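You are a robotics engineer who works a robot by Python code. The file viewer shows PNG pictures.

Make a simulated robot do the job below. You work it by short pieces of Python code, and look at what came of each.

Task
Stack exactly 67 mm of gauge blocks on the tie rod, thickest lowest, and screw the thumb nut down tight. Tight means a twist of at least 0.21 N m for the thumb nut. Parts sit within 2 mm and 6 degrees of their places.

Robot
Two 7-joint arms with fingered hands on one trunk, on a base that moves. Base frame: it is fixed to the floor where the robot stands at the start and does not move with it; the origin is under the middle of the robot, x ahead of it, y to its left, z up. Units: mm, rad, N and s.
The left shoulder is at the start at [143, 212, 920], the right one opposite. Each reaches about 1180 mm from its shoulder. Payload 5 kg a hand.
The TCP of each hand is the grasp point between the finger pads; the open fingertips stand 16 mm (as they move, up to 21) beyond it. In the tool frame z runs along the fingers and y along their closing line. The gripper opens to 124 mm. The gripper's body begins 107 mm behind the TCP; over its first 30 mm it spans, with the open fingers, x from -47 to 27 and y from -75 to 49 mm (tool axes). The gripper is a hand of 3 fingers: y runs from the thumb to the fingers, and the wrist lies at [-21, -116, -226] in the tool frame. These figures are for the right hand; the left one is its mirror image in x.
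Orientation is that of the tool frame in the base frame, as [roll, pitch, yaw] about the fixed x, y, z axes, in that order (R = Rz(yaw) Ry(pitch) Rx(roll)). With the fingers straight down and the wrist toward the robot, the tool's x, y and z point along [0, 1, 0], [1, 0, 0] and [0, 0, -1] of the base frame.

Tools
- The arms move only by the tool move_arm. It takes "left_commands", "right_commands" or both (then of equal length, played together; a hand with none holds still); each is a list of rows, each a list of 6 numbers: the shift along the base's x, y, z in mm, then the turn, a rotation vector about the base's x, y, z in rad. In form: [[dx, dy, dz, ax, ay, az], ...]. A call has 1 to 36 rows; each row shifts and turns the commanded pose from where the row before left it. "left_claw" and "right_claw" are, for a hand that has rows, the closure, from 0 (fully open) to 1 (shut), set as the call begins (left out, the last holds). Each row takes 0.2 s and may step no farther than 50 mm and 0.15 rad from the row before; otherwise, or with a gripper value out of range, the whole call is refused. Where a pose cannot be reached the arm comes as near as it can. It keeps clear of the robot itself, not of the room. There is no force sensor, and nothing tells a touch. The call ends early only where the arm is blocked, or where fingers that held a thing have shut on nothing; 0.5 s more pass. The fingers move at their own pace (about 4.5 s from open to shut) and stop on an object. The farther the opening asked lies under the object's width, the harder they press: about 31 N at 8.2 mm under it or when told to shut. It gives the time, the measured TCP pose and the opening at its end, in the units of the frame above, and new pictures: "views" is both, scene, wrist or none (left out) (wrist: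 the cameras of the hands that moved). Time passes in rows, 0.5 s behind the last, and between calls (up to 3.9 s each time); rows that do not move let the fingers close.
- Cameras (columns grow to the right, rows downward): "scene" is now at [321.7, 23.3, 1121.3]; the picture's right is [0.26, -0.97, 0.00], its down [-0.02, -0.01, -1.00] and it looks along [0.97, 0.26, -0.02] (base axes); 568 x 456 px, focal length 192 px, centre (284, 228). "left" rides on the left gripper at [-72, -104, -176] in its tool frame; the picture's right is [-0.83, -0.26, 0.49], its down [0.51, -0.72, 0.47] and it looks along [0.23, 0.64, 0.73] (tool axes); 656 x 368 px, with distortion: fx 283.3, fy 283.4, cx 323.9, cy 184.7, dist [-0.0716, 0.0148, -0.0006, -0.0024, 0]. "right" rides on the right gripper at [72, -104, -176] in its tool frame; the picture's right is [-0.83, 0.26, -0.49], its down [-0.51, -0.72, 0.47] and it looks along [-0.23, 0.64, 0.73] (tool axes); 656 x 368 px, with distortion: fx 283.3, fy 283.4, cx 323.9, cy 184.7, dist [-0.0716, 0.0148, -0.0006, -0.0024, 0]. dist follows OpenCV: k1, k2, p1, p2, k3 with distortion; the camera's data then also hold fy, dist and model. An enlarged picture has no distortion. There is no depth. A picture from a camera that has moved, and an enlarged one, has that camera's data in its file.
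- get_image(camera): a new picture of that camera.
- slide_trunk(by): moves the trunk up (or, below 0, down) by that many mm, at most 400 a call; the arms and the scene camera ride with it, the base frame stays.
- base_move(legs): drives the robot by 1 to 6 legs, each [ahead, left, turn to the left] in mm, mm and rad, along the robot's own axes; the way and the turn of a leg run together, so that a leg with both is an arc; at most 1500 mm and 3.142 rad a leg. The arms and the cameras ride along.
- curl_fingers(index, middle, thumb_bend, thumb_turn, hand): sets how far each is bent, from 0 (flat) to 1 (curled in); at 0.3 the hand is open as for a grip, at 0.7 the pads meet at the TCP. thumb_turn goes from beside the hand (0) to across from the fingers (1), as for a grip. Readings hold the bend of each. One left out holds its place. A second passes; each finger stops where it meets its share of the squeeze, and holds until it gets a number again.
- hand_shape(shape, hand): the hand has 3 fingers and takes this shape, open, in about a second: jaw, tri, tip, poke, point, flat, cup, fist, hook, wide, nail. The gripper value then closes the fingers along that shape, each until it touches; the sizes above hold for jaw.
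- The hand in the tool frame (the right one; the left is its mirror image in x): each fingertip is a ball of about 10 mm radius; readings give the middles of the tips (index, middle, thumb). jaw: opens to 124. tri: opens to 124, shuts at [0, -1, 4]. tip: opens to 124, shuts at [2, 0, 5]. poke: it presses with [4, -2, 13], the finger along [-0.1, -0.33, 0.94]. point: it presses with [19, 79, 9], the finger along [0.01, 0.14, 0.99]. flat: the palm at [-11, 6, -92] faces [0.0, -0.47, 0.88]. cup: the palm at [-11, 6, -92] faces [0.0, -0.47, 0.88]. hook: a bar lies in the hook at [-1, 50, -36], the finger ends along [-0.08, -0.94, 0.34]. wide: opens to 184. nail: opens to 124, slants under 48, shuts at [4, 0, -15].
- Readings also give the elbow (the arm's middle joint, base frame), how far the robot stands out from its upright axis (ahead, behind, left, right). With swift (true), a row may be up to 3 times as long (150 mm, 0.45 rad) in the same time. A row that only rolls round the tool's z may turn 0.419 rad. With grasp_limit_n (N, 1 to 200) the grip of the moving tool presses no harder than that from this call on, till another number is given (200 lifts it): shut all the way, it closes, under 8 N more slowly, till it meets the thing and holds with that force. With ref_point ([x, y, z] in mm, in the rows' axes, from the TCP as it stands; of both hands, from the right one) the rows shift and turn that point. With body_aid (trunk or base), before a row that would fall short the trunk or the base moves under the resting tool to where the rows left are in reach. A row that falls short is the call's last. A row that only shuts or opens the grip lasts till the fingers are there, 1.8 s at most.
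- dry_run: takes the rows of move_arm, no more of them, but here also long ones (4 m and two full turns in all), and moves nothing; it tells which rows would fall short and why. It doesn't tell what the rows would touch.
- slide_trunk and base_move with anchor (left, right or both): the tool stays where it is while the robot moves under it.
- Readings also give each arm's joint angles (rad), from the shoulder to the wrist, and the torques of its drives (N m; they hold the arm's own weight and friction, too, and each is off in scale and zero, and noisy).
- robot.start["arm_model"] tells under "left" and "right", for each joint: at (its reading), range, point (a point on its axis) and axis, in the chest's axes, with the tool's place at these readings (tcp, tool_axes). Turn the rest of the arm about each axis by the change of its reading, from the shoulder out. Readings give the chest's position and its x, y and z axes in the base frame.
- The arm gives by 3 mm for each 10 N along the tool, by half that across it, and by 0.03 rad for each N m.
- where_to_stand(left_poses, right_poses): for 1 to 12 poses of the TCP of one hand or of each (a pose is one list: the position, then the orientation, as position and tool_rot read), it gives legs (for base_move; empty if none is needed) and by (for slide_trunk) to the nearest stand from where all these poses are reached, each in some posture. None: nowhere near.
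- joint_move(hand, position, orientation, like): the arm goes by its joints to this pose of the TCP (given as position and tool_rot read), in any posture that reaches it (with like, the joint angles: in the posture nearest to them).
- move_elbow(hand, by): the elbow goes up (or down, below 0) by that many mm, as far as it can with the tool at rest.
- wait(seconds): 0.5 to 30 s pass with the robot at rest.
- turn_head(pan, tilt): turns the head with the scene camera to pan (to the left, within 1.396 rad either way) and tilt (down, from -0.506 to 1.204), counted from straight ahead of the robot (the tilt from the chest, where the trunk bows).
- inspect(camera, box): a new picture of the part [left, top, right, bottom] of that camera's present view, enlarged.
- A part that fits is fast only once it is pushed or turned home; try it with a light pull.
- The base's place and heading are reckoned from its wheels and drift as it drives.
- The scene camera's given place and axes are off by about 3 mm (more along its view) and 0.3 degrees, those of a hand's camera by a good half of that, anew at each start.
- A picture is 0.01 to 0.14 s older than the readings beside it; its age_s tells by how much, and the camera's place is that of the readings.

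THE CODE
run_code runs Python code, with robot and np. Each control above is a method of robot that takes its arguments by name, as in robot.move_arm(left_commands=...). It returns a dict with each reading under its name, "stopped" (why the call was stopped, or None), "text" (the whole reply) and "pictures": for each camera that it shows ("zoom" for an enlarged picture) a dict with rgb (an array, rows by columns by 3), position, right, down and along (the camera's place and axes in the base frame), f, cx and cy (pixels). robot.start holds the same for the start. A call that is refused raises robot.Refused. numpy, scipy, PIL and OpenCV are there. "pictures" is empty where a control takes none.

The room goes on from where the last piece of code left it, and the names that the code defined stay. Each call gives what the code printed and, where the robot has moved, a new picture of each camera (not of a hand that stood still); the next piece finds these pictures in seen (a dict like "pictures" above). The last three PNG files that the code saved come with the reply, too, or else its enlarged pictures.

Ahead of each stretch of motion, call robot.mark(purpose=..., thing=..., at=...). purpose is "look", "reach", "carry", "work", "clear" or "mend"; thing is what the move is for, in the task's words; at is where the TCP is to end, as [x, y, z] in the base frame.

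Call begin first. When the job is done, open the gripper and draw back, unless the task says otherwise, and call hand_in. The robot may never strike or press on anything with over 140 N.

Request:
begin()

```text
The code runs in /workdir/runs/start0.
clock: 0.0
left_position: [664.4, 333.4, 1140.3]
left_tool_rot: [3.14, -0.001, 1.57]
left_opening: 123.4
left_shape: jaw
left_bend: [0.3, 0.3, 0.3, 0.97]
left_fingertips: [[-8.9, 70.7, 3.9], [15.7, 71.4, 5.2], [-0.8, -72.0, 2.0]]
left_joint angles: [2.648, 1.002, -0.867, 1.831, 1.487, -2.011, 0.745]
left_joint torques: [41.34, -4.28, 8.87, -2.85, -0.44, 0.78, 0.05]
left_elbow: [404.4, 599.0, 1025.2]
right_position: [584.1, -138.0, 1189.6]
right_tool_rot: [3.141, -0.001, 1.57]
right_opening: 124.1
right_shape: jaw
right_bend: [0.3, 0.3, 0.3, 0.97]
right_fingertips: [[9.5, 70.9, 4.0], [-16.3, 72.4, 4.6], [-0.2, -72.1, 1.7]]
right_joint angles: [0.648, 2.433, 0.977, 1.897, -1.023, 1.391, -2.183]
right_joint torques: [15.16, 12.01, 8.03, -13.2, -1.06, -0.94, 0.25]
right_elbow: [214.9, -501.8, 1292.5]
trunk travel left (down, up): [-119.0, 444.0]
robot x, y, heading: [1.1, -0.0, -0.002]
stands out: [759.0, 305.0, 695.0, 593.0]
chest position: [129.2, 0.3, 933.5]
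chest axes: [[0.7143, 0.0, -0.6998], [0.0, 1.0, 0.0], [0.6998, 0.0, 0.7143]]
head pan, tilt: [0.26, 0.023]
at 0 s; pictures: scene, right, left
```

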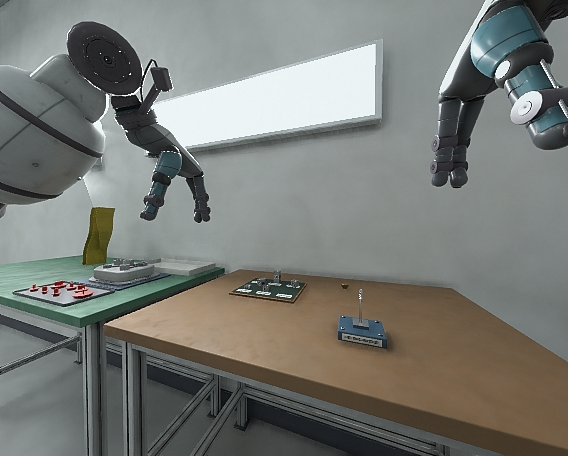

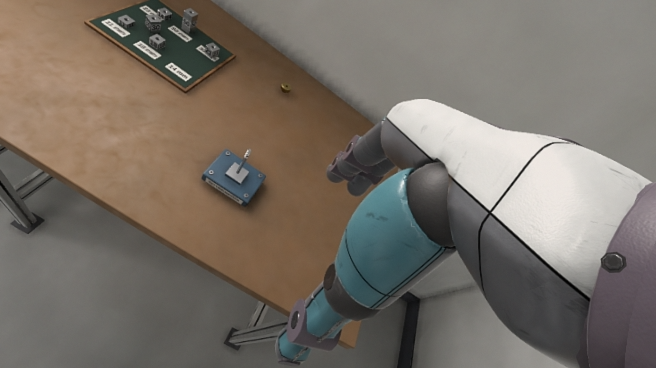

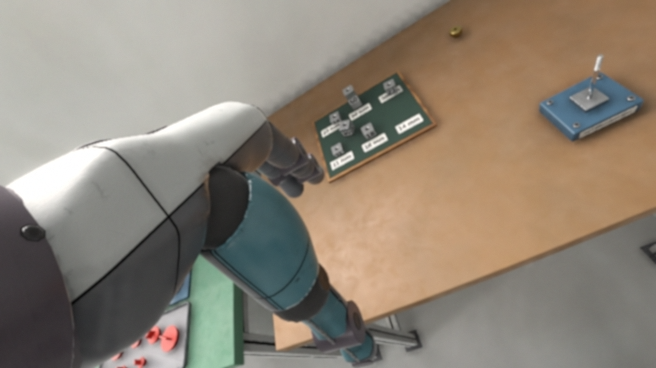

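```python
import json
print(robot.start.keys())
for k,v in robot.start.items():
    if k not in ('pictures','text'): print(k, v)
for c,p in robot.start['pictures'].items():
    print(c,{k:(v if k!='rgb' else v.shape) for k,v in p.items()})
from PIL import Image
Z={}
def zoom(cam,box,name=None):
    r=robot.inspect(camera=cam,box=box)
    p=r['pictures']['zoom']
    if name: 
        Z[name]=p
        Image.fromarray(p['rgb']).save(name+'.png')
    return p
p=zoom('right',[80,0,240,100],'r_tray'); print({k:(v if k!='rgb' else v.shape) for k,v in p.items()})
p=zoom('left',[305,65,445,185],'l_tray')
p=zoom('scene',[220,255,320,315],'s_tray')
```

```text
dict_keys(['stopped', 'text', 'clock', 'left_position', 'left_tool_rot', 'left_opening', 'left_shape', 'left_bend', 'left_fingertips', 'left_joint angles', 'left_joint torques', 'left_elbow', 'right_position', 'right_tool_rot', 'right_opening', 'right_shape', 'right_bend', 'right_fingertips', 'right_joint angles', 'right_joint torques', 'right_elbow', 'trunk travel left (down, up)', 'robot x, y, heading', 'stands out', 'chest position', 'chest axes', 'head pan, tilt', 'pictures', 'arm_model'])
stopped None
clock 0.0
left_position [664.4, 333.4, 1140.3]
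left_tool_rot [3.14, -0.001, 1.57]
left_opening 123.4
left_shape jaw
left_bend [0.3, 0.3, 0.3, 0.97]
left_fingertips [[-8.9, 70.7, 3.9], [15.7, 71.4, 5.2], [-0.8, -72.0, 2.0]]
left_joint angles [2.648, 1.002, -0.867, 1.831, 1.487, -2.011, 0.745]
left_joint torques [41.34, -4.28, 8.87, -2.85, -0.44, 0.78, 0.05]
left_elbow [404.4, 599.0, 1025.2]
right_position [584.1, -138.0, 1189.6]
right_tool_rot [3.141, -0.001, 1.57]
right_opening 124.1
right_shape jaw
right_bend [0.3, 0.3, 0.3, 0.97]
right_fingertips [[9.5, 70.9, 4.0], [-16.3, 72.4, 4.6], [-0.2, -72.1, 1.7]]
right_joint angles [0.648, 2.433, 0.977, 1.897, -1.023, 1.391, -2.183]
right_joint torques [15.16, 12.01, 8.03, -13.2, -1.06, -0.94, 0.25]
right_elbow [214.9, -501.8, 1292.5]
trunk travel left (down, up) [-119.0, 444.0]
robot x, y, heading [1.1, -0.0, -0.002]
stands out [759.0, 305.0, 695.0, 593.0]
chest position [129.2, 0.3, 933.5]
chest axes [[0.7143, 0.0, -0.6998], [0.0, 1.0, 0.0], [0.6998, 0.0, 0.7143]]
head pan, tilt [0.26, 0.023]
arm_model {'left': {'at': [2.64714, 1.00164, -0.8676, 1.82998, 1.48737, -2.0101, 0.74508], 'range': [[-1.15192, 2.96706], [-0.40143, 2.56563], [-2.56563, 2.56563], [0.03491, 2.51327], [-2.86234, 2.86234], [-2.00713, 2.00713], [-3.00197, 3.00197]], 'point': [[20.0, 127.9, 0.0], [20.0, 211.7, 0.0], [56.7, 332.6, 68.1], [132.8, 600.0, 258.3], [93.9, 538.8, 384.7], [-2.5, 354.6, 601.5], [51.9, 354.6, 593.3]], 'axis': [[0.0, -1.0, 0.0], [-0.8802, 0.0, 0.4745], [-0.2557, -0.8424, -0.4744], [0.9299, -0.3485, 0.1175], [0.321, 0.6132, -0.7217], [-0.1014, -0.7354, -0.67], [-0.9888, 0.0001, 0.1495]], 'slides': [False, False, False, False, False, False, False], 'tcp': [238.0, 333.2, 521.4], 'tool_axes': [[0.0, 1.0, -0.0007], [0.7145, 0.0005, 0.6997], [0.6997, -0.0005, -0.7145]]}, 'right': {'at':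 [0.64734, 2.43369, 0.97773, 1.89682, -1.02189, 1.39138, -2.18341], 'range': [[-1.15192, 2.96706], [-0.40143, 2.56563], [-2.56563, 2.56563], [0.03491, 2.51327], [-2.86234, 2.86234], [-2.00713, 2.00713], [-3.00197, 3.00197]], 'point': [[20.0, -128.0, 0.0], [20.0, -211.7, 0.0], [-45.8, -305.1, 87.0], [-194.8, -500.2, 317.5], [-172.1, -401.3, 422.2], [-93.8, -159.6, 582.1], [-39.4, -159.6, 573.9]], 'axis': [[0.0, -1.0, 0.0], [-0.7977, 0.0, -0.603], [-0.4581, -0.6503, 0.606], [-0.8807, 0.4246, -0.2101], [0.2611, 0.805, 0.5327], [-0.1222, 0.575, -0.809], [0.9888, 0.0, -0.1494]], 'slides': [False, False, False, False, False, False, False], 'tcp': [146.8, -138.2, 502.1], 'tool_axes': [[0.0, 1.0, 0.0], [0.7144, 0.0, 0.6998], [0.6998, 0.0, -0.7144]]}}
scene {'position': array([ 321.7,   23.3, 1121.3]), 'right': array([ 0.2568, -0.9665,  0.    ]), 'down': array([-0.0213, -0.0057, -0.9998]), 'along': array([ 0.9662,  0.2567, -0.022 ]), 'f': 192.5, 'cx': 284.0, 'cy': 228.0, 'age_s': 0.052, 'rgb': (456, 568, 3)}
right {'position': array([ 481. ,  -65.8, 1366.5]), 'right': array([ 0.2612, -0.8299,  0.4929]), 'down': array([-0.722 , -0.5069, -0.4709]), 'along': array([ 0.6407, -0.2329, -0.7317]), 'f': 283.3, 'cx': 323.9, 'cy': 184.7, 'fy': 283.4, 'dist': array([-0.0716,  0.0148, -0.0006, -0.0024,  0.    ]), 'model': 'radial', 'age_s': 0.039, 'rgb': (368, 656, 3)}
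left {'position': array([ 559.9,  260.9, 1317. ]), 'right': array([-0.2623, -0.8302, -0.492 ]), 'down': array([-0.7208,  0.5075, -0.4721]), 'along': array([ 0.6416,  0.2308, -0.7315]), 'f': 283.3, 'cx': 323.9, 'cy': 184.7, 'fy': 283.4, 'dist': array([-0.0716,  0.0148, -0.0006, -0.0024,  0.    ]), 'model': 'radial', 'age_s': 0.041, 'rgb': (368, 656, 3)}
{'position': array([ 481. ,  -65.8, 1366.5]), 'right': array([ 0.2612, -0.8299,  0.4929]), 'down': array([-0.722 , -0.5069, -0.4709]), 'along': array([ 0.6407, -0.2329, -0.7317]), 'f': 948.8, 'cx': 904.2, 'cy': 659.4, 'age_s': 0.039, 'rgb': (373, 656, 3)}
at 0 s; pictures: r_tray.png, l_tray.png, s_tray.png
```

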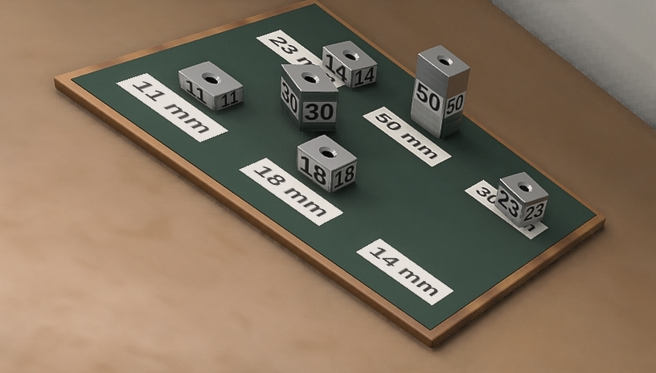

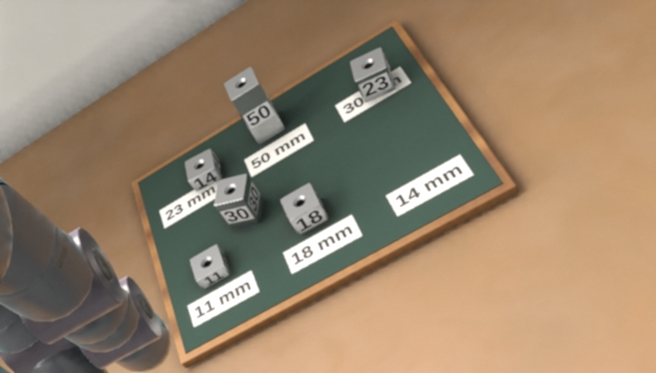

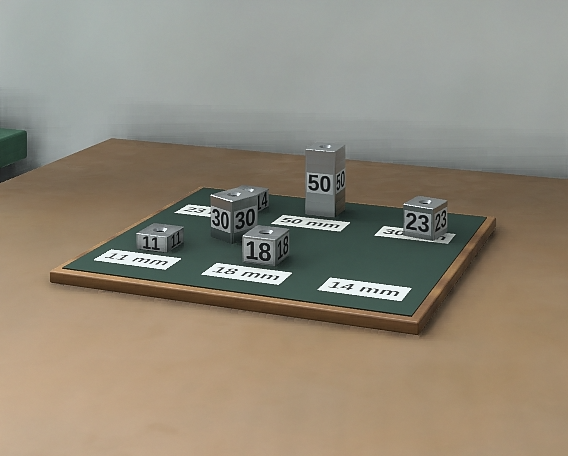

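```python
p=zoom('right',[180,140,300,210],'r_rod')
p=zoom('scene',[322,280,402,355],'s_rod')
p=zoom('left',[520,45,656,145],'l_rod')
```

```text
at 0 s; pictures: r_rod.png, s_rod.png, l_rod.png
```

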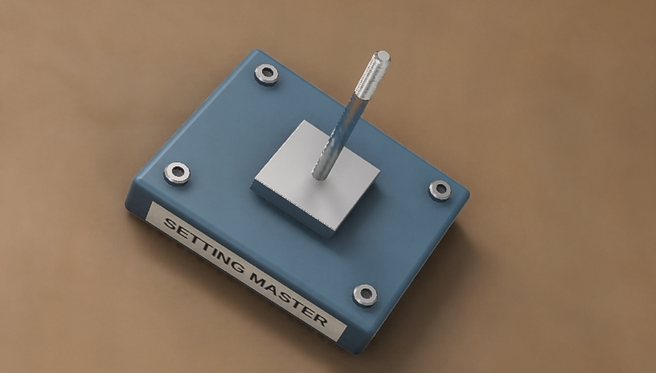

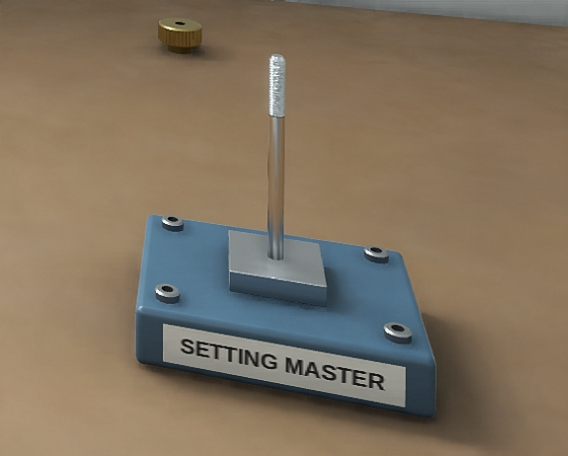

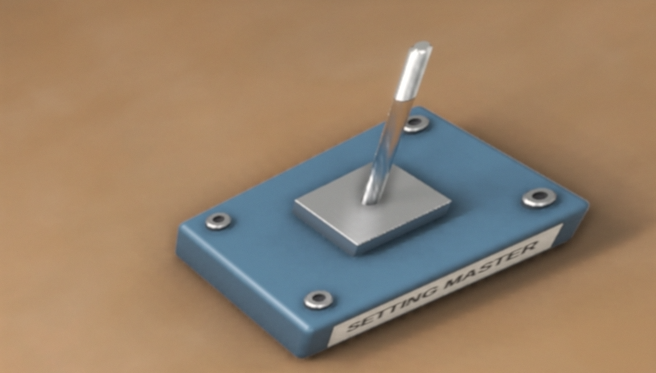

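```python
p=zoom('right',[255,70,315,106],'r_nut')
p=zoom('scene',[325,270,365,302],'s_nut')
p=zoom('left',[426,15,486,51],'l_nut')
```

```text
at 0 s; pictures: r_nut.png, s_nut.png, l_nut.png
```

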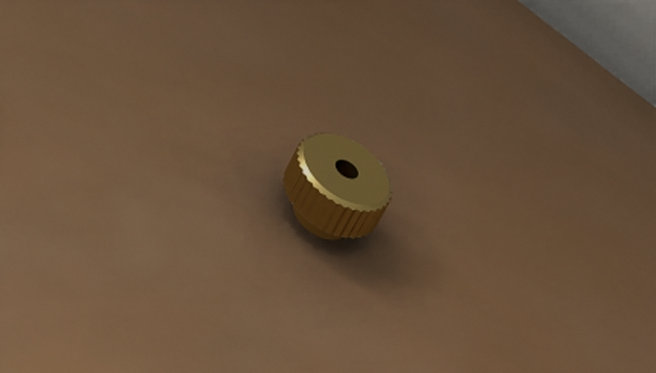

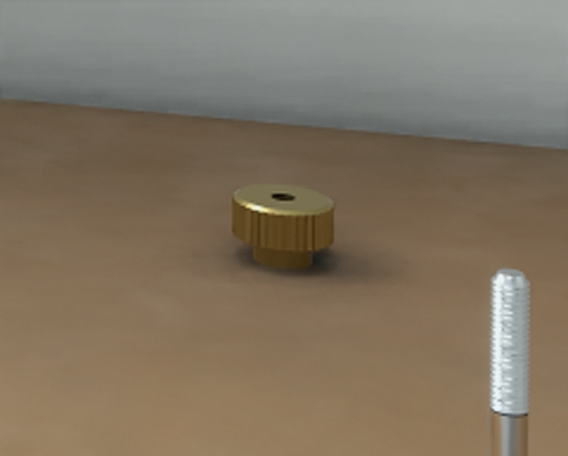

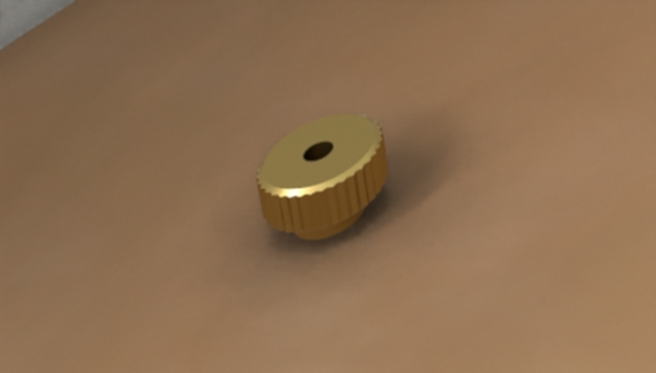

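```python
import cv2
from scipy.spatial.transform import Rotation as Rot
np.set_printoptions(precision=2,suppress=True,linewidth=150)
def ray(p,u,v):
    if 'dist' in p and p.get('dist') is not None:
        K=np.array([[p['f'],0,p['cx']],[0,p.get('fy',p['f']),p['cy']],[0,0,1.]])
        x,y=cv2.undistortPoints(np.array([[[u,v]]],float),K,np.array(p['dist'],float))[0,0]
    else:
        x=(u-p['cx'])/p['f']; y=(v-p['cy'])/p['f']
    d=x*np.array(p['right'])+y*np.array(p['down'])+np.array(p['along'])
    return np.array(p['position'],float),d/np.linalg.norm(d)
def proj(p,X):
    X=np.atleast_2d(X)-np.array(p['position'])
    c=np.stack([X@p['right'],X@p['down'],X@p['along']],1)
    if 'dist' in p and p.get('dist') is not None:
        K=np.array([[p['f'],0,p['cx']],[0,p.get('fy',p['f']),p['cy']],[0,0,1.]])
        return cv2.projectPoints(c,np.zeros(3),np.zeros(3),K,np.array(p['dist'],float))[0][:,0]
    return np.stack([p['cx']+p['f']*c[:,0]/c[:,2],p['cy']+p['f']*c[:,1]/c[:,2]],1)
def tri(obs):
    A=np.zeros((3,3));b=np.zeros(3);R=[]
    for p,u,v in obs:
        if isinstance(p,str): p=Z[p]
        o,d=ray(p,u,v);M=np.eye(3)-np.outer(d,d);A+=M;b+=M@o;R.append((o,M))
    X=np.linalg.solve(A,b)
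    return X,np.array([np.linalg.norm(M@(X-o)) for o,M in R])
def onz(p,u,v,z):
    if isinstance(p,str): p=Z[p]
    o,d=ray(p,u,v);return o+d*(z-o[2])/d[2]
print('nut top',tri([('r_nut',346.5,169),('s_nut',283,197),('l_nut',318,151)]))
print('rod top',tri([('r_rod',383,56),('s_rod',277,56),('l_rod',421,45)]))
print('rod bot',tri([('r_rod',319.5,174),('s_rod',275,257),('l_rod',371,199)]))
print('plat',tri([('r_rod',305,120),('s_rod',229,230)]))
print('plat',tri([('r_rod',254,179),('s_rod',229,270),('l_rod',294,201)]))
print('plat',tri([('r_rod',334,230),('s_rod',327,286),('l_rod',357,245)]))
print('plat',tri([('r_rod',380,170),('s_rod',319,242),('l_rod',452,201)]))
print('30',tri([('r_tray',310,76),('s_tray',234,192),('l_tray',232,190)]))
print('23',tri([('r_tray',523,185),('s_tray',426,199),('l_tray',369,64)]))
print('14',tri([('r_tray',350,53),('l_tray',201,165)]))
print('50',tri([('r_tray',444,59),('s_tray',326,146),('l_tray',241,83)]))
print('18',tri([('r_tray',328,152),('s_tray',266,229),('l_tray',301,202)]))
print('11',tri([('r_tray',210,78),('s_tray',160,229),('l_tray',209,263)]))
p=zoom('right',[140,2,180,40],'r_30')
p=zoom('scene',[250,272,280,296],'s_30')
p=zoom('left',[322,106,372,142],'l_30')
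```

```text
nut top (array([1137.95,  -21.95,  880.01]), array([3.48, 6.22, 3.73]))
rod top (array([804.98, -40.74, 969.43]), array([2.55, 5.28, 3.41]))
rod bot (array([804.59, -40.91, 891.24]), array([2.72, 5.82, 3.97]))
plat (array([832.52, -24.01, 882.47]), array([2.48, 2.48]))
plat (array([810.62, -23.62, 882.02]), array([11.21,  5.8 , 15.58]))
plat (array([804.92, -52.52, 870.22]), array([4.93, 8.23, 9.79]))
plat (array([794.87, -55.57, 903.4 ]), array([16.26,  5.95, 13.56]))
30 (array([1042.08,  302.8 ,  903.11]), array([5.02, 6.58, 4.27]))
23 (array([1081.41,  173.69,  896.95]), array([4.02, 5.76, 3.69]))
14 (array([1101.44,  311.81,  892.94]), array([3.2, 3.2]))
50 (array([1116.23,  257.84,  921.44]), array([4.28, 6.34, 4.15]))
18 (array([1004.66,  265.34,  891.2 ]), array([4.55, 6.45, 3.83]))
11 (array([1010.19,  344.38,  883.6 ]), array([4.69, 6.81, 4.55]))
at 0 s; pictures: r_30.png, s_30.png, l_30.png
```

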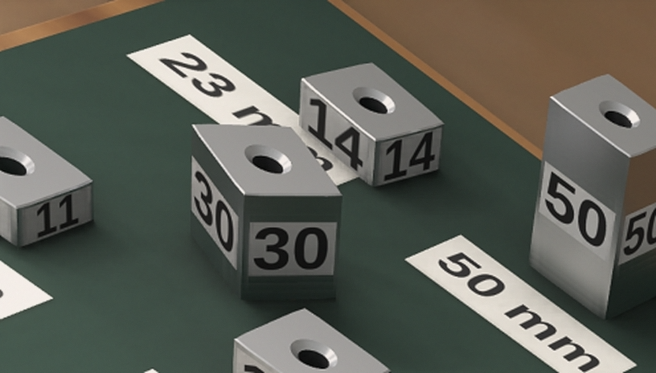

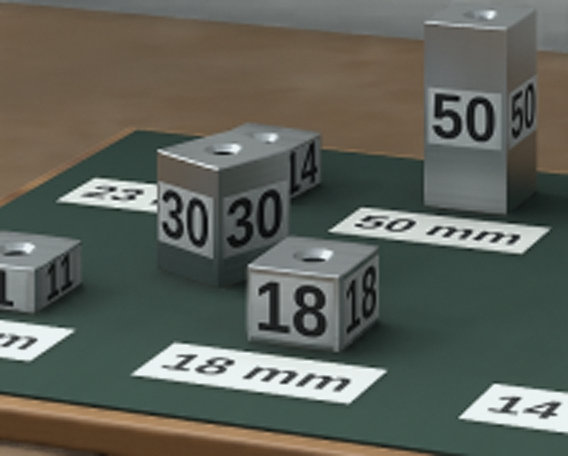

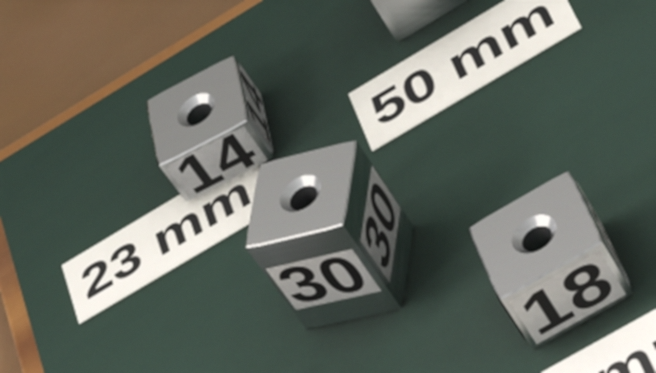

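```python
p=zoom('scene',[120,140,230,230],'s_lhand')
p=zoom('scene',[400,40,568,200],'s_rhand')
p=zoom('right',[280,110,420,210],'r_fing')
s=robot.start['pictures']['scene']
for uv in [(104,325),(568,441),(237,269),(453,288)]:
    print(uv,onz(s,*uv,864))
r=robot.start['pictures']['right']
for uv in [(0,135),(355,340)]:
    print(uv,onz(r,*uv,864))
D=[np.pi,0,np.pi/2]
print(robot.where_to_stand(left_poses=[[1042,303,890]+D,[1101,312,885]+D,[1081,174,888]+D,[805,-41,1000]+D,[805,-41,905]+D],right_poses=[[1138,-22,878]+D,[805,-41,980]+D]))
print(robot.where_to_stand(right_poses=[[1138,-22,878]+D]+[[805,-41,980,np.pi,0,np.pi/2+a] for a in (-1.5,-1,-.5,0,.5,1,1.5,2)]))
print(robot.dry_run(left_commands=[[1042-664,303-333,-150,0,0,0],[0,0,-100,0,0,0]]))
```

```text
(104, 325) [671.76 589.76 864.  ]
(568, 441) [ 623.06 -244.77  864.  ]
(237, 269) [1306.2   561.53  864.  ]
(453, 288) [1235.61 -434.49  864.  ]
(0, 135) [664.9 288.  864. ]
(355, 340) [ 622.7  -392.51  864.  ]
{'stopped': None, 'text': 'legs: [[225.0, 0.0, 0.0]]\nby: 0.0', 'legs': [[225.0, 0.0, 0.0]], 'by': 0.0, 'pictures': {}}
{'stopped': None, 'text': 'legs: [[150.0, 150.0, 0.0]]\nby: 0.0', 'legs': [[150.0, 150.0, 0.0]], 'by': 0.0, 'pictures': {}}
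{'stopped': None, 'text': 'every row is in reach\nleft fingertips at the last pose, as now bent (base frame): [[1113.0, 294.0, 885.0], [1113.0, 319.0, 884.0], [970.0, 303.0, 887.0]]', 'every row is in reach': '', 'left fingertips at the last pose, as now bent (base frame)': [[1113.0, 294.0, 885.0], [1113.0, 319.0, 884.0], [970.0, 303.0, 887.0]], 'pictures': {}}
at 0 s; pictures: scene, s_lhand.png, s_rhand.png, r_fing.png
```

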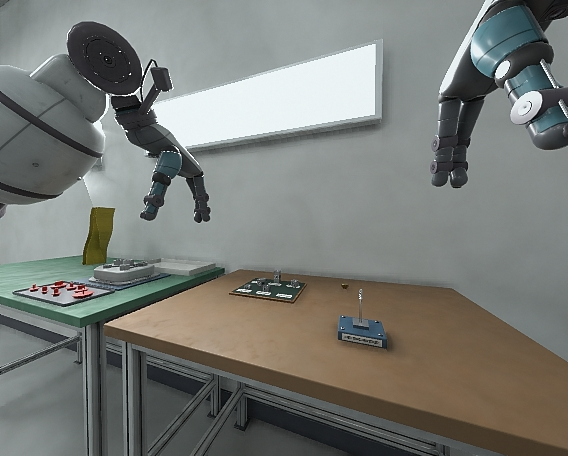

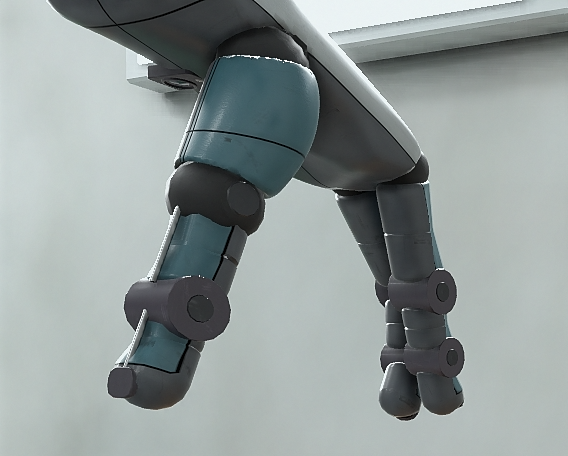

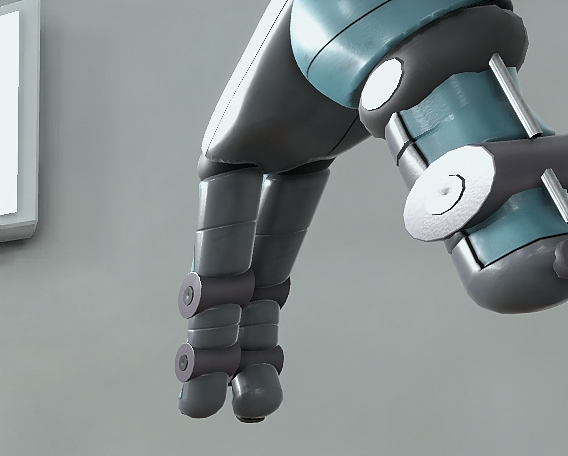

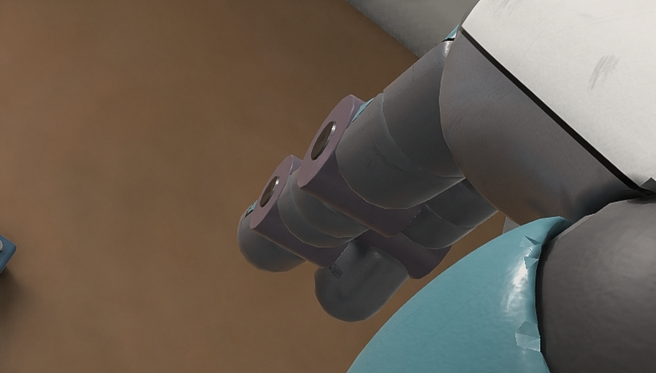

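```python
cur={c:robot.start['pictures'][c] for c in ('scene','left','right')}
def zat(cam,X,w,name):
    p=cur[cam];H,W=p['rgb'].shape[:2]
    u,v=proj(p,X)[0];h=w*H/W
    l=int(round(np.clip(u-w/2,0,W-w)));t=int(round(np.clip(v-h/2,0,H-h)))
    return zoom(cam,[l,t,int(l+w),int(min(H,round(t+h)))],name)
zat('right',[1081,174,888],40,'r_23');zat('scene',[1081,174,888],30,'s_23');zat('left',[1081,174,888],50,'l_23');
```

```text
at 0 s; pictures: r_23.png, s_23.png, l_23.png
```

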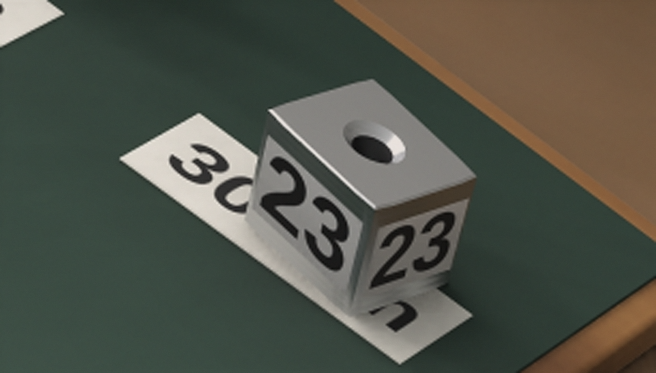

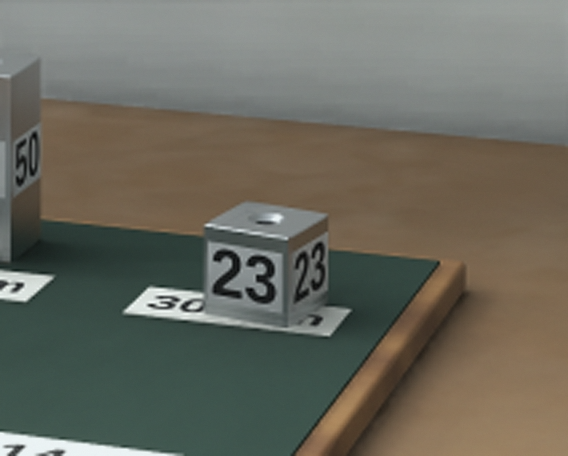

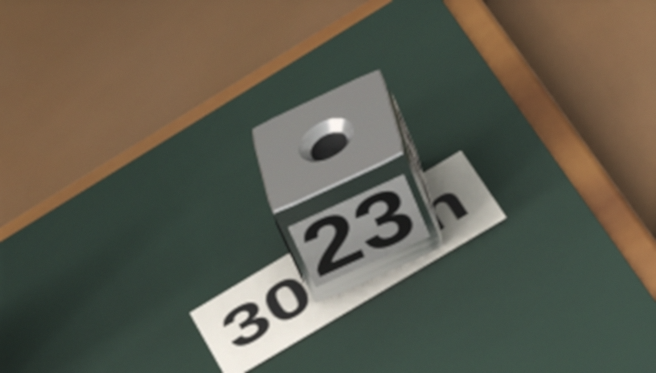

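```python
from scipy.optimize import least_squares
pts0={
'nut':[('r_nut',346.5,169),('s_nut',283,197),('l_nut',318,151)],
'rodtop':[('r_rod',383,56),('s_rod',277,56),('l_rod',421,45),('s_nut',510,272)],
'rodbot':[('r_rod',319.5,174),('s_rod',275,257),('l_rod',371,199)],
'wFL':[('r_rod',177,172),('s_rod',167,289),('l_rod',319,298)],
'wFR':[('r_rod',365.5,293.5),('s_rod',398,328),('l_rod',539.5,196)],
'wBL':[('r_rod',266.5,72),('s_rod',172.5,219.5),('l_rod',218,219)],
'wBR':[('r_rod',440.5,188.5),('s_rod',376,251.5),('l_rod',415,122)],
'pFL':[('r_rod',254,179),('s_rod',229,270),('l_rod',357,245)],
'pFR':[('r_rod',334,230),('s_rod',327,286),('l_rod',452,201)],
'pBL':[('r_rod',305,120),('s_rod',229,230),('l_rod',294,201)],
'pBR':[('r_rod',380,170),('s_rod',319,242)],
'h30':[('r_30',268,160),('s_30',224,149.5),('l_30',301,193)],
'h14':[('r_30',377,99),('s_30',265,137),('l_30',196,108)],
'h18':[('r_30',315,354),('s_30',314,255),('l_30',535,233)],
'h50':[('r_30',620,113),('s_30',481,14)],
'h23':[('r_23',375,143),('s_23',266.5,218),('l_23',326.5,139.5)],
'30a':[('r_30',192,124),('s_30',157,149),('l_30',247,246)],
'30b':[('r_30',245,194),('s_30',218,168),('l_30',347,226)],
'30c':[('r_30',342,195),('s_30',289,149),('l_30',357,142)],
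'30d':[('r_30',290,127),('l_30',260,164)],
'14a':[('r_30',301,78),('l_30',160,165)],
'14b':[('r_30',375,140),('l_30',248,123)],
'14c':[('r_30',443,124),('l_30',234,57),('s_30',321,133)],
'14d':[('r_30',372,63),('l_30',148,100)],
'23a':[('r_23',270,109),('s_23',204,224),('l_23',273,212)],
'23b':[('r_23',375,210),('s_23',288,238),('l_23',404,151)],
'23c':[('r_23',477,177),('s_23',328,213),('l_23',380,70)],
'23d':[('r_23',373,79),('s_23',245,201),('l_23',252,129)],
}
def corr(p,c):
    q=dict(p);R=np.stack([p['right'],p['down'],p['along']],1)
    R2=R@Rot.from_rotvec(c[3:]).as_matrix()
    q['position']=np.array(p['position'])+R@c[:3];q['right'],q['down'],q['along']=R2.T
    return q
names=list(pts0);ci={'s':0,'l':1,'r':2}
sig=np.array([[3,3,4.5,.0052,.0052,.0052],[1.7,1.7,2.5,.003,.003,.003],[1.7,1.7,2.5,.003,.003,.003]])
def res(x):
    C=x[:18].reshape(3,6);P=x[18:].reshape(-1,3);r=[(C/sig).ravel()]
    for n,X in zip(names,P):
        for im,u,v in pts0[n]:
            r.append((proj(corr(Z[im],C[ci[im[0]]]),X)[0]-[u,v])/1.0)
    d=dict(zip(names,P))
    r.append(np.array([d['h30'][2]-30-(d['h23'][2]-23),d['h30'][2]-30-(d['h14'][2]-14),d['h30'][2]-30-(d['h18'][2]-18),d['wFL'][2]-d['wBR'][2],d['wFR'][2]-d['wBL'][2]])/0.2)
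    return np.concatenate(r)
x0=np.concatenate([np.zeros(18)]+[tri(pts0[n])[0] for n in names])
sol=least_squares(res,x0,loss='soft_l1',x_scale='jac')
C0=sol.x[:18].reshape(3,6);P0=dict(zip(names,sol.x[18:].reshape(-1,3)))
print(C0[:,:3],np.degrees(C0[:,3:]),np.std(sol.fun))
for n in names: print(n,P0[n])
for b in ('30','14','23'):
    q=[P0[b+k] for k in 'abcd']
    print(b,[ (round(np.linalg.norm(q[(i+1)%4]-q[i]),1),round(np.degrees(np.arctan2(*(q[(i+1)%4]-q[i])[1::-1])),1)) for i in range(4)])
q=[P0[k] for k in ('pFL','pFR','pBR','pBL')]
print([ (round(np.linalg.norm(q[(i+1)%4]-q[i]),1),round(np.degrees(np.arctan2(*(q[(i+1)%4]-q[i])[1::-1])),1)) for i in range(4)])
q=[P0[k] for k in ('wFL','wFR','wBR','wBL')]
print([ (round(np.linalg.norm(q[(i+1)%4]-q[i]),1),round(np.degrees(np.arctan2(*(q[(i+1)%4]-q[i])[1::-1])),1)) for i in range(4)])
```

```text
[[ 6.6  -0.72  1.51]
 [-0.86  0.1  -0.1 ]
 [-0.55  0.64  0.15]] [[ 0.04  0.14 -0.06]
 [ 0.01 -0.21  0.08]
 [-0.09  0.07 -0.17]] 0.4870548649036528
nut [1141.59  -24.68  878.26]
rodtop [806.12 -43.38 968.65]
rodbot [805.89 -43.52 890.21]
wFL [779.74  -2.07 885.23]
wFR [773.95 -80.05 885.2 ]
wBL [837.87  -6.46 885.2 ]
wBR [831.63 -84.47 885.21]
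pFL [790.36 -25.09 890.05]
pFR [787.55 -58.81 890.26]
pBL [824.51 -28.   889.42]
pBR [821.04 -61.32 890.75]
h30 [1048.12  302.38  899.33]
h14 [1113.74  316.41  883.34]
h18 [1010.58  264.65  887.36]
h50 [1121.03  256.61  919.27]
h23 [1088.57  172.11  892.32]
30a [1042.77  318.06  899.76]
30b [1031.    297.02  899.8 ]
30c [1052.56  286.56  899.23]
30d [1063.74  307.36  899.42]
14a [1102.56  329.96  883.85]
14b [1098.7   307.24  883.12]
14c [1121.65  302.89  883.21]
14d [1126.04  325.84  883.43]
23a [1080.58  186.59  892.05]
23b [1074.    163.76  892.24]
23c [1096.7   157.76  892.14]
23d [1103.08  180.59  892.02]
30 [(np.float64(24.1), np.float64(-119.2)), (np.float64(24.0), np.float64(-25.9)), (np.float64(23.6), np.float64(61.7)), (np.float64(23.5), np.float64(152.9))]
14 [(np.float64(23.1), np.float64(-99.6)), (np.float64(23.4), np.float64(-10.7)), (np.float64(23.4), np.float64(79.2)), (np.float64(23.8), np.float64(170.1))]
23 [(np.float64(23.8), np.float64(-106.1)), (np.float64(23.5), np.float64(-14.8)), (np.float64(23.7), np.float64(74.4)), (np.float64(23.3), np.float64(165.1))]
[(np.float64(33.8), np.float64(-94.8)), (np.float64(33.6), np.float64(-4.3)), (np.float64(33.5), np.float64(84.0)), (np.float64(34.3), np.float64(175.1))]
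[(np.float64(78.2), np.float64(-94.2)), (np.float64(57.9), np.float64(-4.4)), (np.float64(78.3), np.float64(85.4)), (np.float64(58.3), np.float64(175.7))]
at 0 s; pictures: none, as the robot has not moved
```

```python
AM=robot.start['arm_model']
def fk(side,q):
    m=AM[side];R=np.eye(3);t=np.zeros(3);pts=[];axs=[]
    for i in range(7):
        p=np.array(m['point'][i]);a=np.array(m['axis'][i]);a=a/np.linalg.norm(a)
        pts.append(R@p+t);axs.append(R@a)
        Ri=Rot.from_rotvec(a*(q[i]-m['at'][i])).as_matrix()
        t=R@(p-Ri@p)+t;R=R@Ri
    return R@np.array(m['tcp'])+t,R@np.array(m['tool_axes']).T,np.array(pts),np.array(axs)
def Rdown(yaw): return Rot.from_euler('xyz',[np.pi,0,np.pi/2+yaw]).as_matrix()
def ik(side,X,R,cp,cR,q0,n=60):
    Xc=cR.T@(np.array(X)-cp);Rc=cR.T@R;q=np.array(q0,float);lim=np.array(AM[side]['range'])
    mid=lim.mean(1);half=(lim[:,1]-lim[:,0])/2
    for k in range(n):
        x,Rr,P,A=fk(side,q)
        e=np.concatenate([(Xc-x)/300,Rot.from_matrix(Rc@Rr.T).as_rotvec()])
        J=np.concatenate([np.cross(A,x-P).T/300,A.T])
        Jp=J.T@np.linalg.inv(J@J.T+1e-4*np.eye(6))
        g=-((q-mid)/half)**7*0.15*(k<n-8)
        dq=Jp@e+(np.eye(7)-Jp@J)@g
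        dq*=min(1,0.3/ (np.abs(dq).max()+1e-9))
        q=np.clip(q+dq,lim[:,0]+.02,lim[:,1]-.02)
    x,Rr,P,A=fk(side,q)
    err=np.linalg.norm(Xc-x)+300*np.linalg.norm(Rot.from_matrix(Rc@Rr.T).as_rotvec())
    return q,err,cR@P[3]+cp
cR=np.array(robot.start['chest axes']).T;cp0=np.array(robot.start['chest position'])
for side in ('right','left'):
  for dx,dy,dz in [(225,0,0),(225,0,150),(225,0,300),(225,80,150),(225,80,300)]:
    cp=cp0+[dx,dy,dz];q=np.array(robot.start[side+'_joint angles'])
    X0=np.array(robot.start[side+'_position'])+[dx,dy,dz]
    for s in np.linspace(0,1,8): q,e,el=ik(side,X0*(1-s)+s*np.array([806,-43,978]),Rdown(0),cp,cR,q,20)
    out=[]
    for sg in (1,-1):
        qq=q.copy();last=0
        for a in np.arange(10,260,10):
            qq,e,el2=ik(side,[806,-43,978],Rdown(np.radians(sg*a)),cp,cR,qq,25)
            if e>1:break
            last=sg*a
        out.append(last)
    print(side,dx,dy,dz,out,q,el)
for z in (600,900,1200,1500,1700):
    r=robot.where_to_stand(right_poses=[[1300,-212,z,np.pi,0,np.pi/2]]);print(z,r['text'].replace('\n',' '))
```

```text
right 225 0 0 [np.int64(60), np.int64(-20)] [ 0.19  2.44  1.29  2.27 -1.41  1.36 -1.63] [ 591.57 -495.09 1235.61]
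right 225 0 150 [np.int64(60), np.int64(-20)] [-0.07  2.45  1.23  2.46 -1.75  1.34 -1.37] [ 666.94 -491.1  1320.23]
right 225 0 300 [0, 0] [-0.42  2.48  1.15  2.49 -2.18  1.42 -1.19] [ 744.61 -478.74 1350.76]
right 225 80 150 [0, 0] [ 0.11  2.26  1.02  2.49 -1.76  1.24 -1.52] [ 586.91 -480.4  1315.8 ]
right 225 80 300 [0, 0] [-0.23  2.29  0.92  2.49 -2.23  1.26 -1.29] [ 665.76 -471.21 1381.76]
left 225 0 0 [np.int64(30), np.int64(-180)] [ 2.78  0.49 -1.27  2.18  1.53 -1.84  1.66] [ 761.73  406.35 1113.91]
left 225 0 150 [np.int64(70), np.int64(-230)] [ 2.63  0.5  -1.47  2.36  1.29 -1.74  1.81] [ 786.6   410.76 1195.54]
left 225 0 300 [np.int64(60), np.int64(-250)] [ 2.43  0.48 -1.69  2.41  0.95 -1.69  1.92] [ 807.48  402.88 1252.08]
left 225 80 150 [np.int64(70), np.int64(-230)] [ 2.66  0.31 -1.5   2.23  1.3  -1.74  1.89] [ 811.94  404.26 1214.26]
left 225 80 300 [np.int64(60), np.int64(-250)] [ 2.47  0.28 -1.71  2.28  1.01 -1.69  2.  ] [ 834.8   391.34 1273.26]
600 legs: [[300.0, 0.0, 0.0]] by: -100.0
900 legs: [[375.0, 0.0, 0.0]] by: 0.0
1200 legs: [[450.0, 0.0, 0.0]] by: 100.0
1500 legs: [[525.0, 0.0, 0.0]] by: 400.0
1700 legs: [[600.0, 0.0, 0.0], [0.0, 0.0, 0.262]] by: 400.0
at 0 s; pictures: scene
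```

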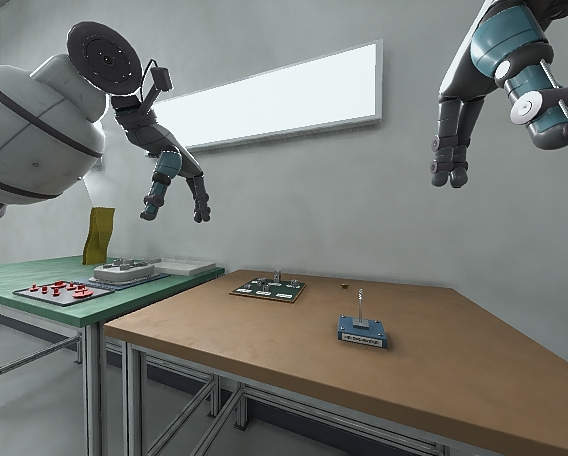

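```python
side='left'
for dx,dy,dz in [(100,0,0),(150,0,0),(100,0,120),(150,0,120),(100,0,220),(150,0,220),(150,0,320),(150,-80,220)]:
    cp=cp0+[dx,dy,dz];q=np.array(robot.start[side+'_joint angles']);qs=q.copy()
    X0=np.array(robot.start[side+'_position'])+[dx,dy,dz]
    for s in np.linspace(0,1,8): q,e,el=ik(side,X0*(1-s)+s*np.array([806,-43,985]),Rdown(0),cp,cR,q,20)
    out=[]
    for sg in (1,-1):
        qq=q.copy();last=0
        for a in np.arange(10,290,10):
            q2,e,el2=ik(side,[806,-43,985],Rdown(np.radians(sg*a)),cp,cR,qq,25)
            if e>1:break
            qq=q2;last=sg*a
        out.append((int(last),qq))
    qn,en,_=ik(side,[1142,-25,882],Rdown(0),cp,cR,qs);qb,eb,elb=ik(side,[1113,316,889],Rdown(-.18),cp,cR,qs)
    print(dx,dy,dz,out,'nut',round(en,1),round(qn[3],2),'blk',round(eb,1),round(qb[3],2),elb)
```

```text
100 0 0 [(40, array([ 2.91,  0.33, -1.57,  1.8 ,  1.57, -1.97,  2.05])), (-160, array([ 2.59,  0.29, -1.3 ,  1.3 ,  2.42, -1.96, -1.45]))] nut 0.0 1.04 blk 0.0 1.21 [627.82 499.16 925.74]
150 0 0 [(40, array([ 2.94,  0.35, -1.55,  1.91,  1.65, -1.99,  2.15])), (-170, array([ 2.6 ,  0.31, -1.31,  1.44,  2.48, -1.98, -1.5 ]))] nut 0.0 1.26 blk 0.0 1.4 [646.76 536.66 920.94]
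100 0 120 [(90, array([ 2.95,  0.15, -1.92,  1.65,  2.  , -1.95,  2.87])), (-190, array([ 2.63,  0.26, -1.62,  1.38,  2.4 , -1.99, -2.04]))] nut 0.0 1.13 blk 0.0 1.3 [609.59 517.83 988.05]
150 0 120 [(80, array([ 2.95,  0.2 , -1.84,  1.82,  1.95, -1.94,  2.85])), (-200, array([ 2.65,  0.27, -1.62,  1.54,  2.41, -1.99, -2.09]))] nut 0.0 1.34 blk 0.0 1.48 [626.65 553.05 985.64]
100 0 220 [(90, array([ 2.85,  0.13, -2.  ,  1.71,  1.93, -1.83,  2.95])), (-230, array([ 2.66,  0.17, -1.83,  1.51,  2.15, -1.99, -2.72]))] nut 0.0 1.15 blk 0.0 1.31 [ 597.29  522.19 1045.58]
150 0 220 [(80, array([ 2.85,  0.17, -1.93,  1.88,  1.86, -1.83,  2.94])), (-250, array([ 2.69,  0.19, -1.81,  1.73,  2.04, -1.99, -2.88]))] nut 0.0 1.35 blk 0.0 1.49 [ 613.29  557.   1045.11]
150 0 320 [(70, array([ 2.68,  0.18, -1.96,  1.95,  1.62, -1.78,  2.9 ])), (-250, array([ 2.57,  0.17, -1.88,  1.74,  1.93, -1.9 , -2.86]))] nut 0.0 1.3 blk 0.0 1.46 [ 604.89  552.3  1107.44]
150 -80 220 [(80, array([ 2.84,  0.35, -1.93,  2.01,  1.79, -1.86,  2.91])), (-250, array([ 2.71,  0.35, -1.84,  1.85,  2.  , -1.99, -2.93]))] nut 0.0 1.42 blk 0.0 1.42 [ 588.24  499.8  1049.75]
at 0 s; pictures: none, as the robot has not moved
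```

```python
def show(r,keys=('left_position','left_tool_rot','left_opening','left_fingertips','left_joint angles','left_joint torques','left_elbow')):
    print('t',r['clock'],'stopped',r['stopped'])
    for k in keys:
        if k in r: print(' ',k,r[k])
robot.mark(purpose='reach',thing='30 mm gauge block',at=[1048,302,900])
r=robot.slide_trunk(by=220,anchor='both');print(r['text'])
```

```text
clock: 3.8
left_position: [663.7, 333.0, 1138.8]
left_tool_rot: [-3.141, -0.001, 1.57]
left_opening: 123.4
left_shape: jaw
left_bend: [0.3, 0.3, 0.3, 0.97]
left_fingertips: [[-8.9, 70.7, 3.9], [15.7, 71.4, 5.2], [-0.8, -72.0, 2.0]]
left_joint angles: [2.143, 1.213, -1.045, 2.079, 1.339, -1.593, 0.806]
left_joint torques: [39.34, 2.7, 13.06, -2.54, -0.56, 0.66, 0.0]
left_elbow: [283.3, 649.9, 1163.4]
right_position: [584.1, -138.0, 1188.6]
right_tool_rot: [3.141, -0.001, 1.57]
right_opening: 124.1
right_shape: jaw
right_bend: [0.3, 0.3, 0.3, 0.97]
right_fingertips: [[9.5, 70.9, 4.0], [-16.3, 72.4, 4.6], [-0.2, -72.1, 1.7]]
right_joint angles: [0.319, 2.426, 0.738, 2.234, -1.36, 1.012, -1.894]
right_joint torques: [20.17, 11.64, 10.28, -12.01, -0.95, -0.58, 0.2]
right_elbow: [208.3, -505.7, 1503.1]
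trunk travel left (down, up): [-339.0, 224.0]
robot x, y, heading: [1.1, -0.0, -0.002]
stands out: [760.0, 287.0, 738.0, 601.0]
chest position: [70.3, 0.9, 1157.9]
chest axes: [[0.8376, 0.0, -0.5463], [0.0, 1.0, 0.0], [0.5463, 0.0, 0.8376]]
head pan, tilt: [0.26, 0.023]
at 4 s; pictures: scene
```

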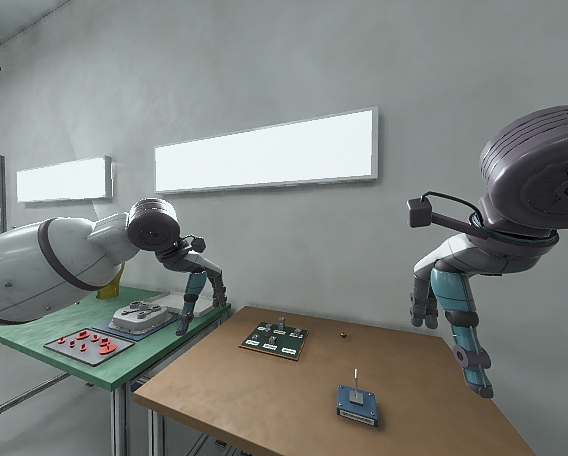

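```python
r=robot.base_move(legs=[[200,0,0]]);print(r['text'])
robot.mark(purpose='look',thing='gauge blocks and tie rod',at=r['left_position'])
r=robot.turn_head(pan=0.26,tilt=0.4);show(r)
st=r
cur['scene']=r['pictures']['scene']
for c in ('left','right'):
    g=robot.get_image(camera=c);cur[c]=g['pictures'][c]
print(g.keys())
print({k:v for k,v in cur['scene'].items() if k!='rgb'})
zat('scene',[1060,300,890],40,'s1_30');zat('left',[1060,300,890],80,'l1_30');zat('right',[806,-43,925],110,'r1_rod');
```

```text
clock: 5.9
left_position: [855.1, 336.8, 1139.7]
left_tool_rot: [3.141, 0.001, 1.576]
left_opening: 123.5
left_shape: jaw
left_bend: [0.3, 0.3, 0.3, 0.97]
left_fingertips: [[-8.9, 70.7, 3.9], [15.7, 71.4, 5.2], [-0.8, -72.0, 2.0]]
left_joint angles: [2.145, 1.211, -1.045, 2.079, 1.339, -1.595, 0.806]
left_joint torques: [39.17, 2.22, 12.94, -2.64, -0.58, 0.77, -0.06]
left_elbow: [476.9, 650.5, 1162.3]
right_position: [779.3, -135.3, 1189.4]
right_tool_rot: [3.141, 0.0, 1.575]
right_opening: 124.1
right_shape: jaw
right_bend: [0.3, 0.3, 0.3, 0.97]
right_fingertips: [[9.5, 70.9, 4.0], [-16.3, 72.4, 4.6], [-0.2, -72.1, 1.7]]
right_joint angles: [0.321, 2.426, 0.74, 2.232, -1.358, 1.014, -1.895]
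right_joint torques: [19.88, 11.8, 10.04, -11.72, -1.14, -0.68, 0.3]
right_elbow: [403.6, -507.8, 1502.9]
trunk travel left (down, up): [-339.0, 225.0]
robot x, y, heading: [193.5, 0.7, 0.005]
stands out: [759.0, 287.0, 738.0, 601.0]
chest position: [265.6, 0.0, 1157.3]
chest axes: [[0.8376, 0.0044, -0.5462], [-0.0052, 1.0, 0.0], [0.5462, 0.0029, 0.8376]]
head pan, tilt: [0.26, 0.023]
t 7.2 stopped None
  left_position [855.3, 336.8, 1139.6]
  left_tool_rot [3.141, 0.001, 1.576]
  left_opening 123.5
  left_fingertips [[-8.9, 70.7, 3.9], [15.7, 71.4, 5.2], [-0.8, -72.0, 2.0]]
  left_joint angles [2.145, 1.211, -1.045, 2.079, 1.339, -1.595, 0.806]
  left_joint torques [38.38, 1.69, 12.11, -2.77, -0.53, 0.78, -0.19]
  left_elbow [476.9, 650.5, 1162.3]
dict_keys(['stopped', 'text', 'taken', 'pictures'])
{'position': array([ 445.6,   25.2, 1329.4]), 'right': array([ 0.26, -0.97,  0.  ]), 'down': array([-0.38, -0.1 , -0.92]), 'along': array([ 0.89,  0.24, -0.39]), 'f': 192.5, 'cx': 284.0, 'cy': 228.0, 'age_s': 0.053}
at 7 s; pictures: scene, right, left, s1_30.png, l1_30.png, r1_rod.png
```

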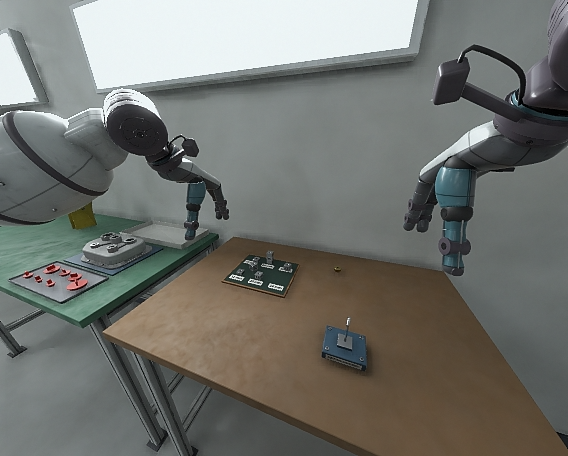

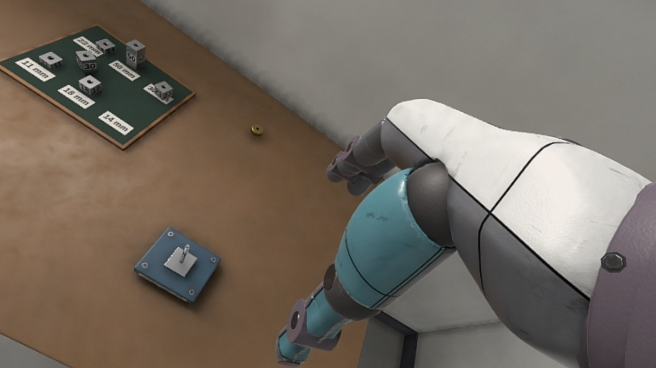

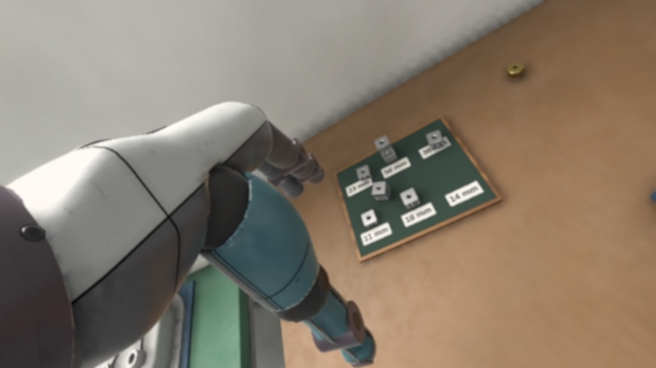

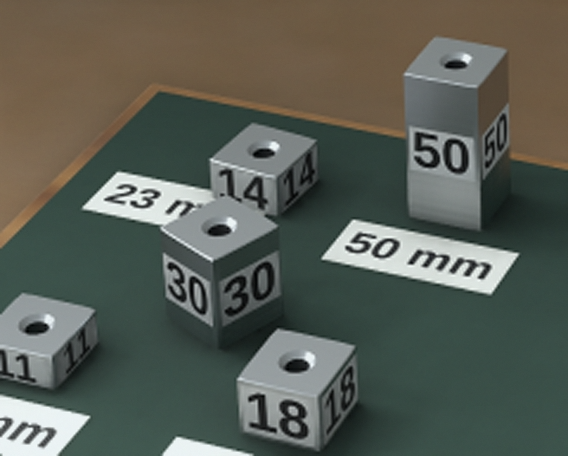

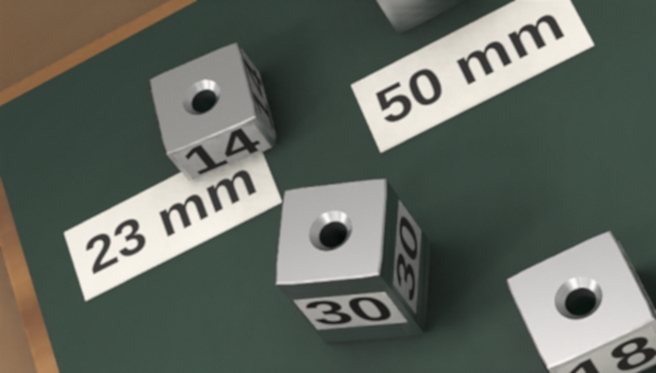

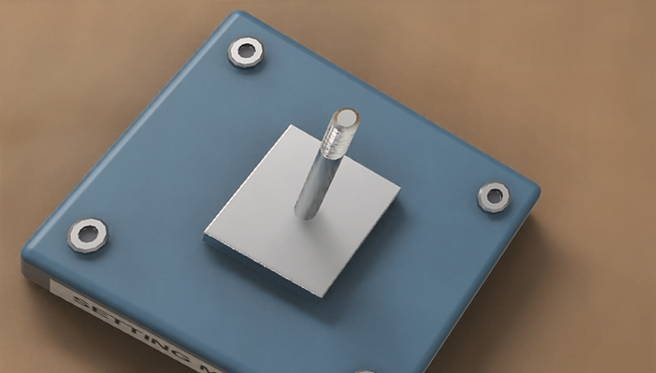

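```python
zat('scene',[806,-43,915],70,'s1_rod');zat('right',[1070,290,890],70,'r1_30');zat('left',[1115,75,885],120,'l1_nut');
```

```text
at 7 s; pictures: s1_rod.png, r1_30.png, l1_nut.png
```

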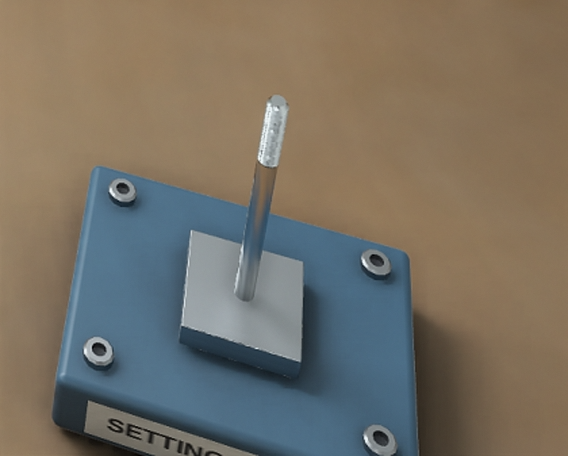

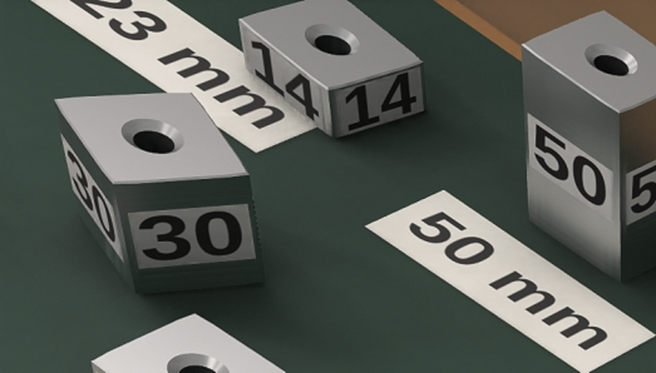

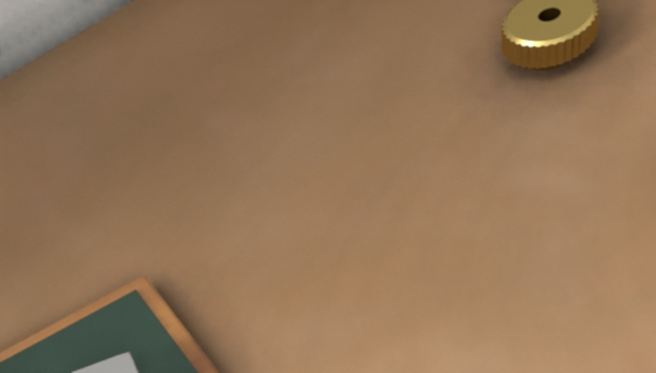

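```python
zat('scene',[1115,75,885],70,'s1_nut');zat('right',[1115,75,885],120,'r1_nut');
```

```text
at 7 s; pictures: s1_nut.png, r1_nut.png
```

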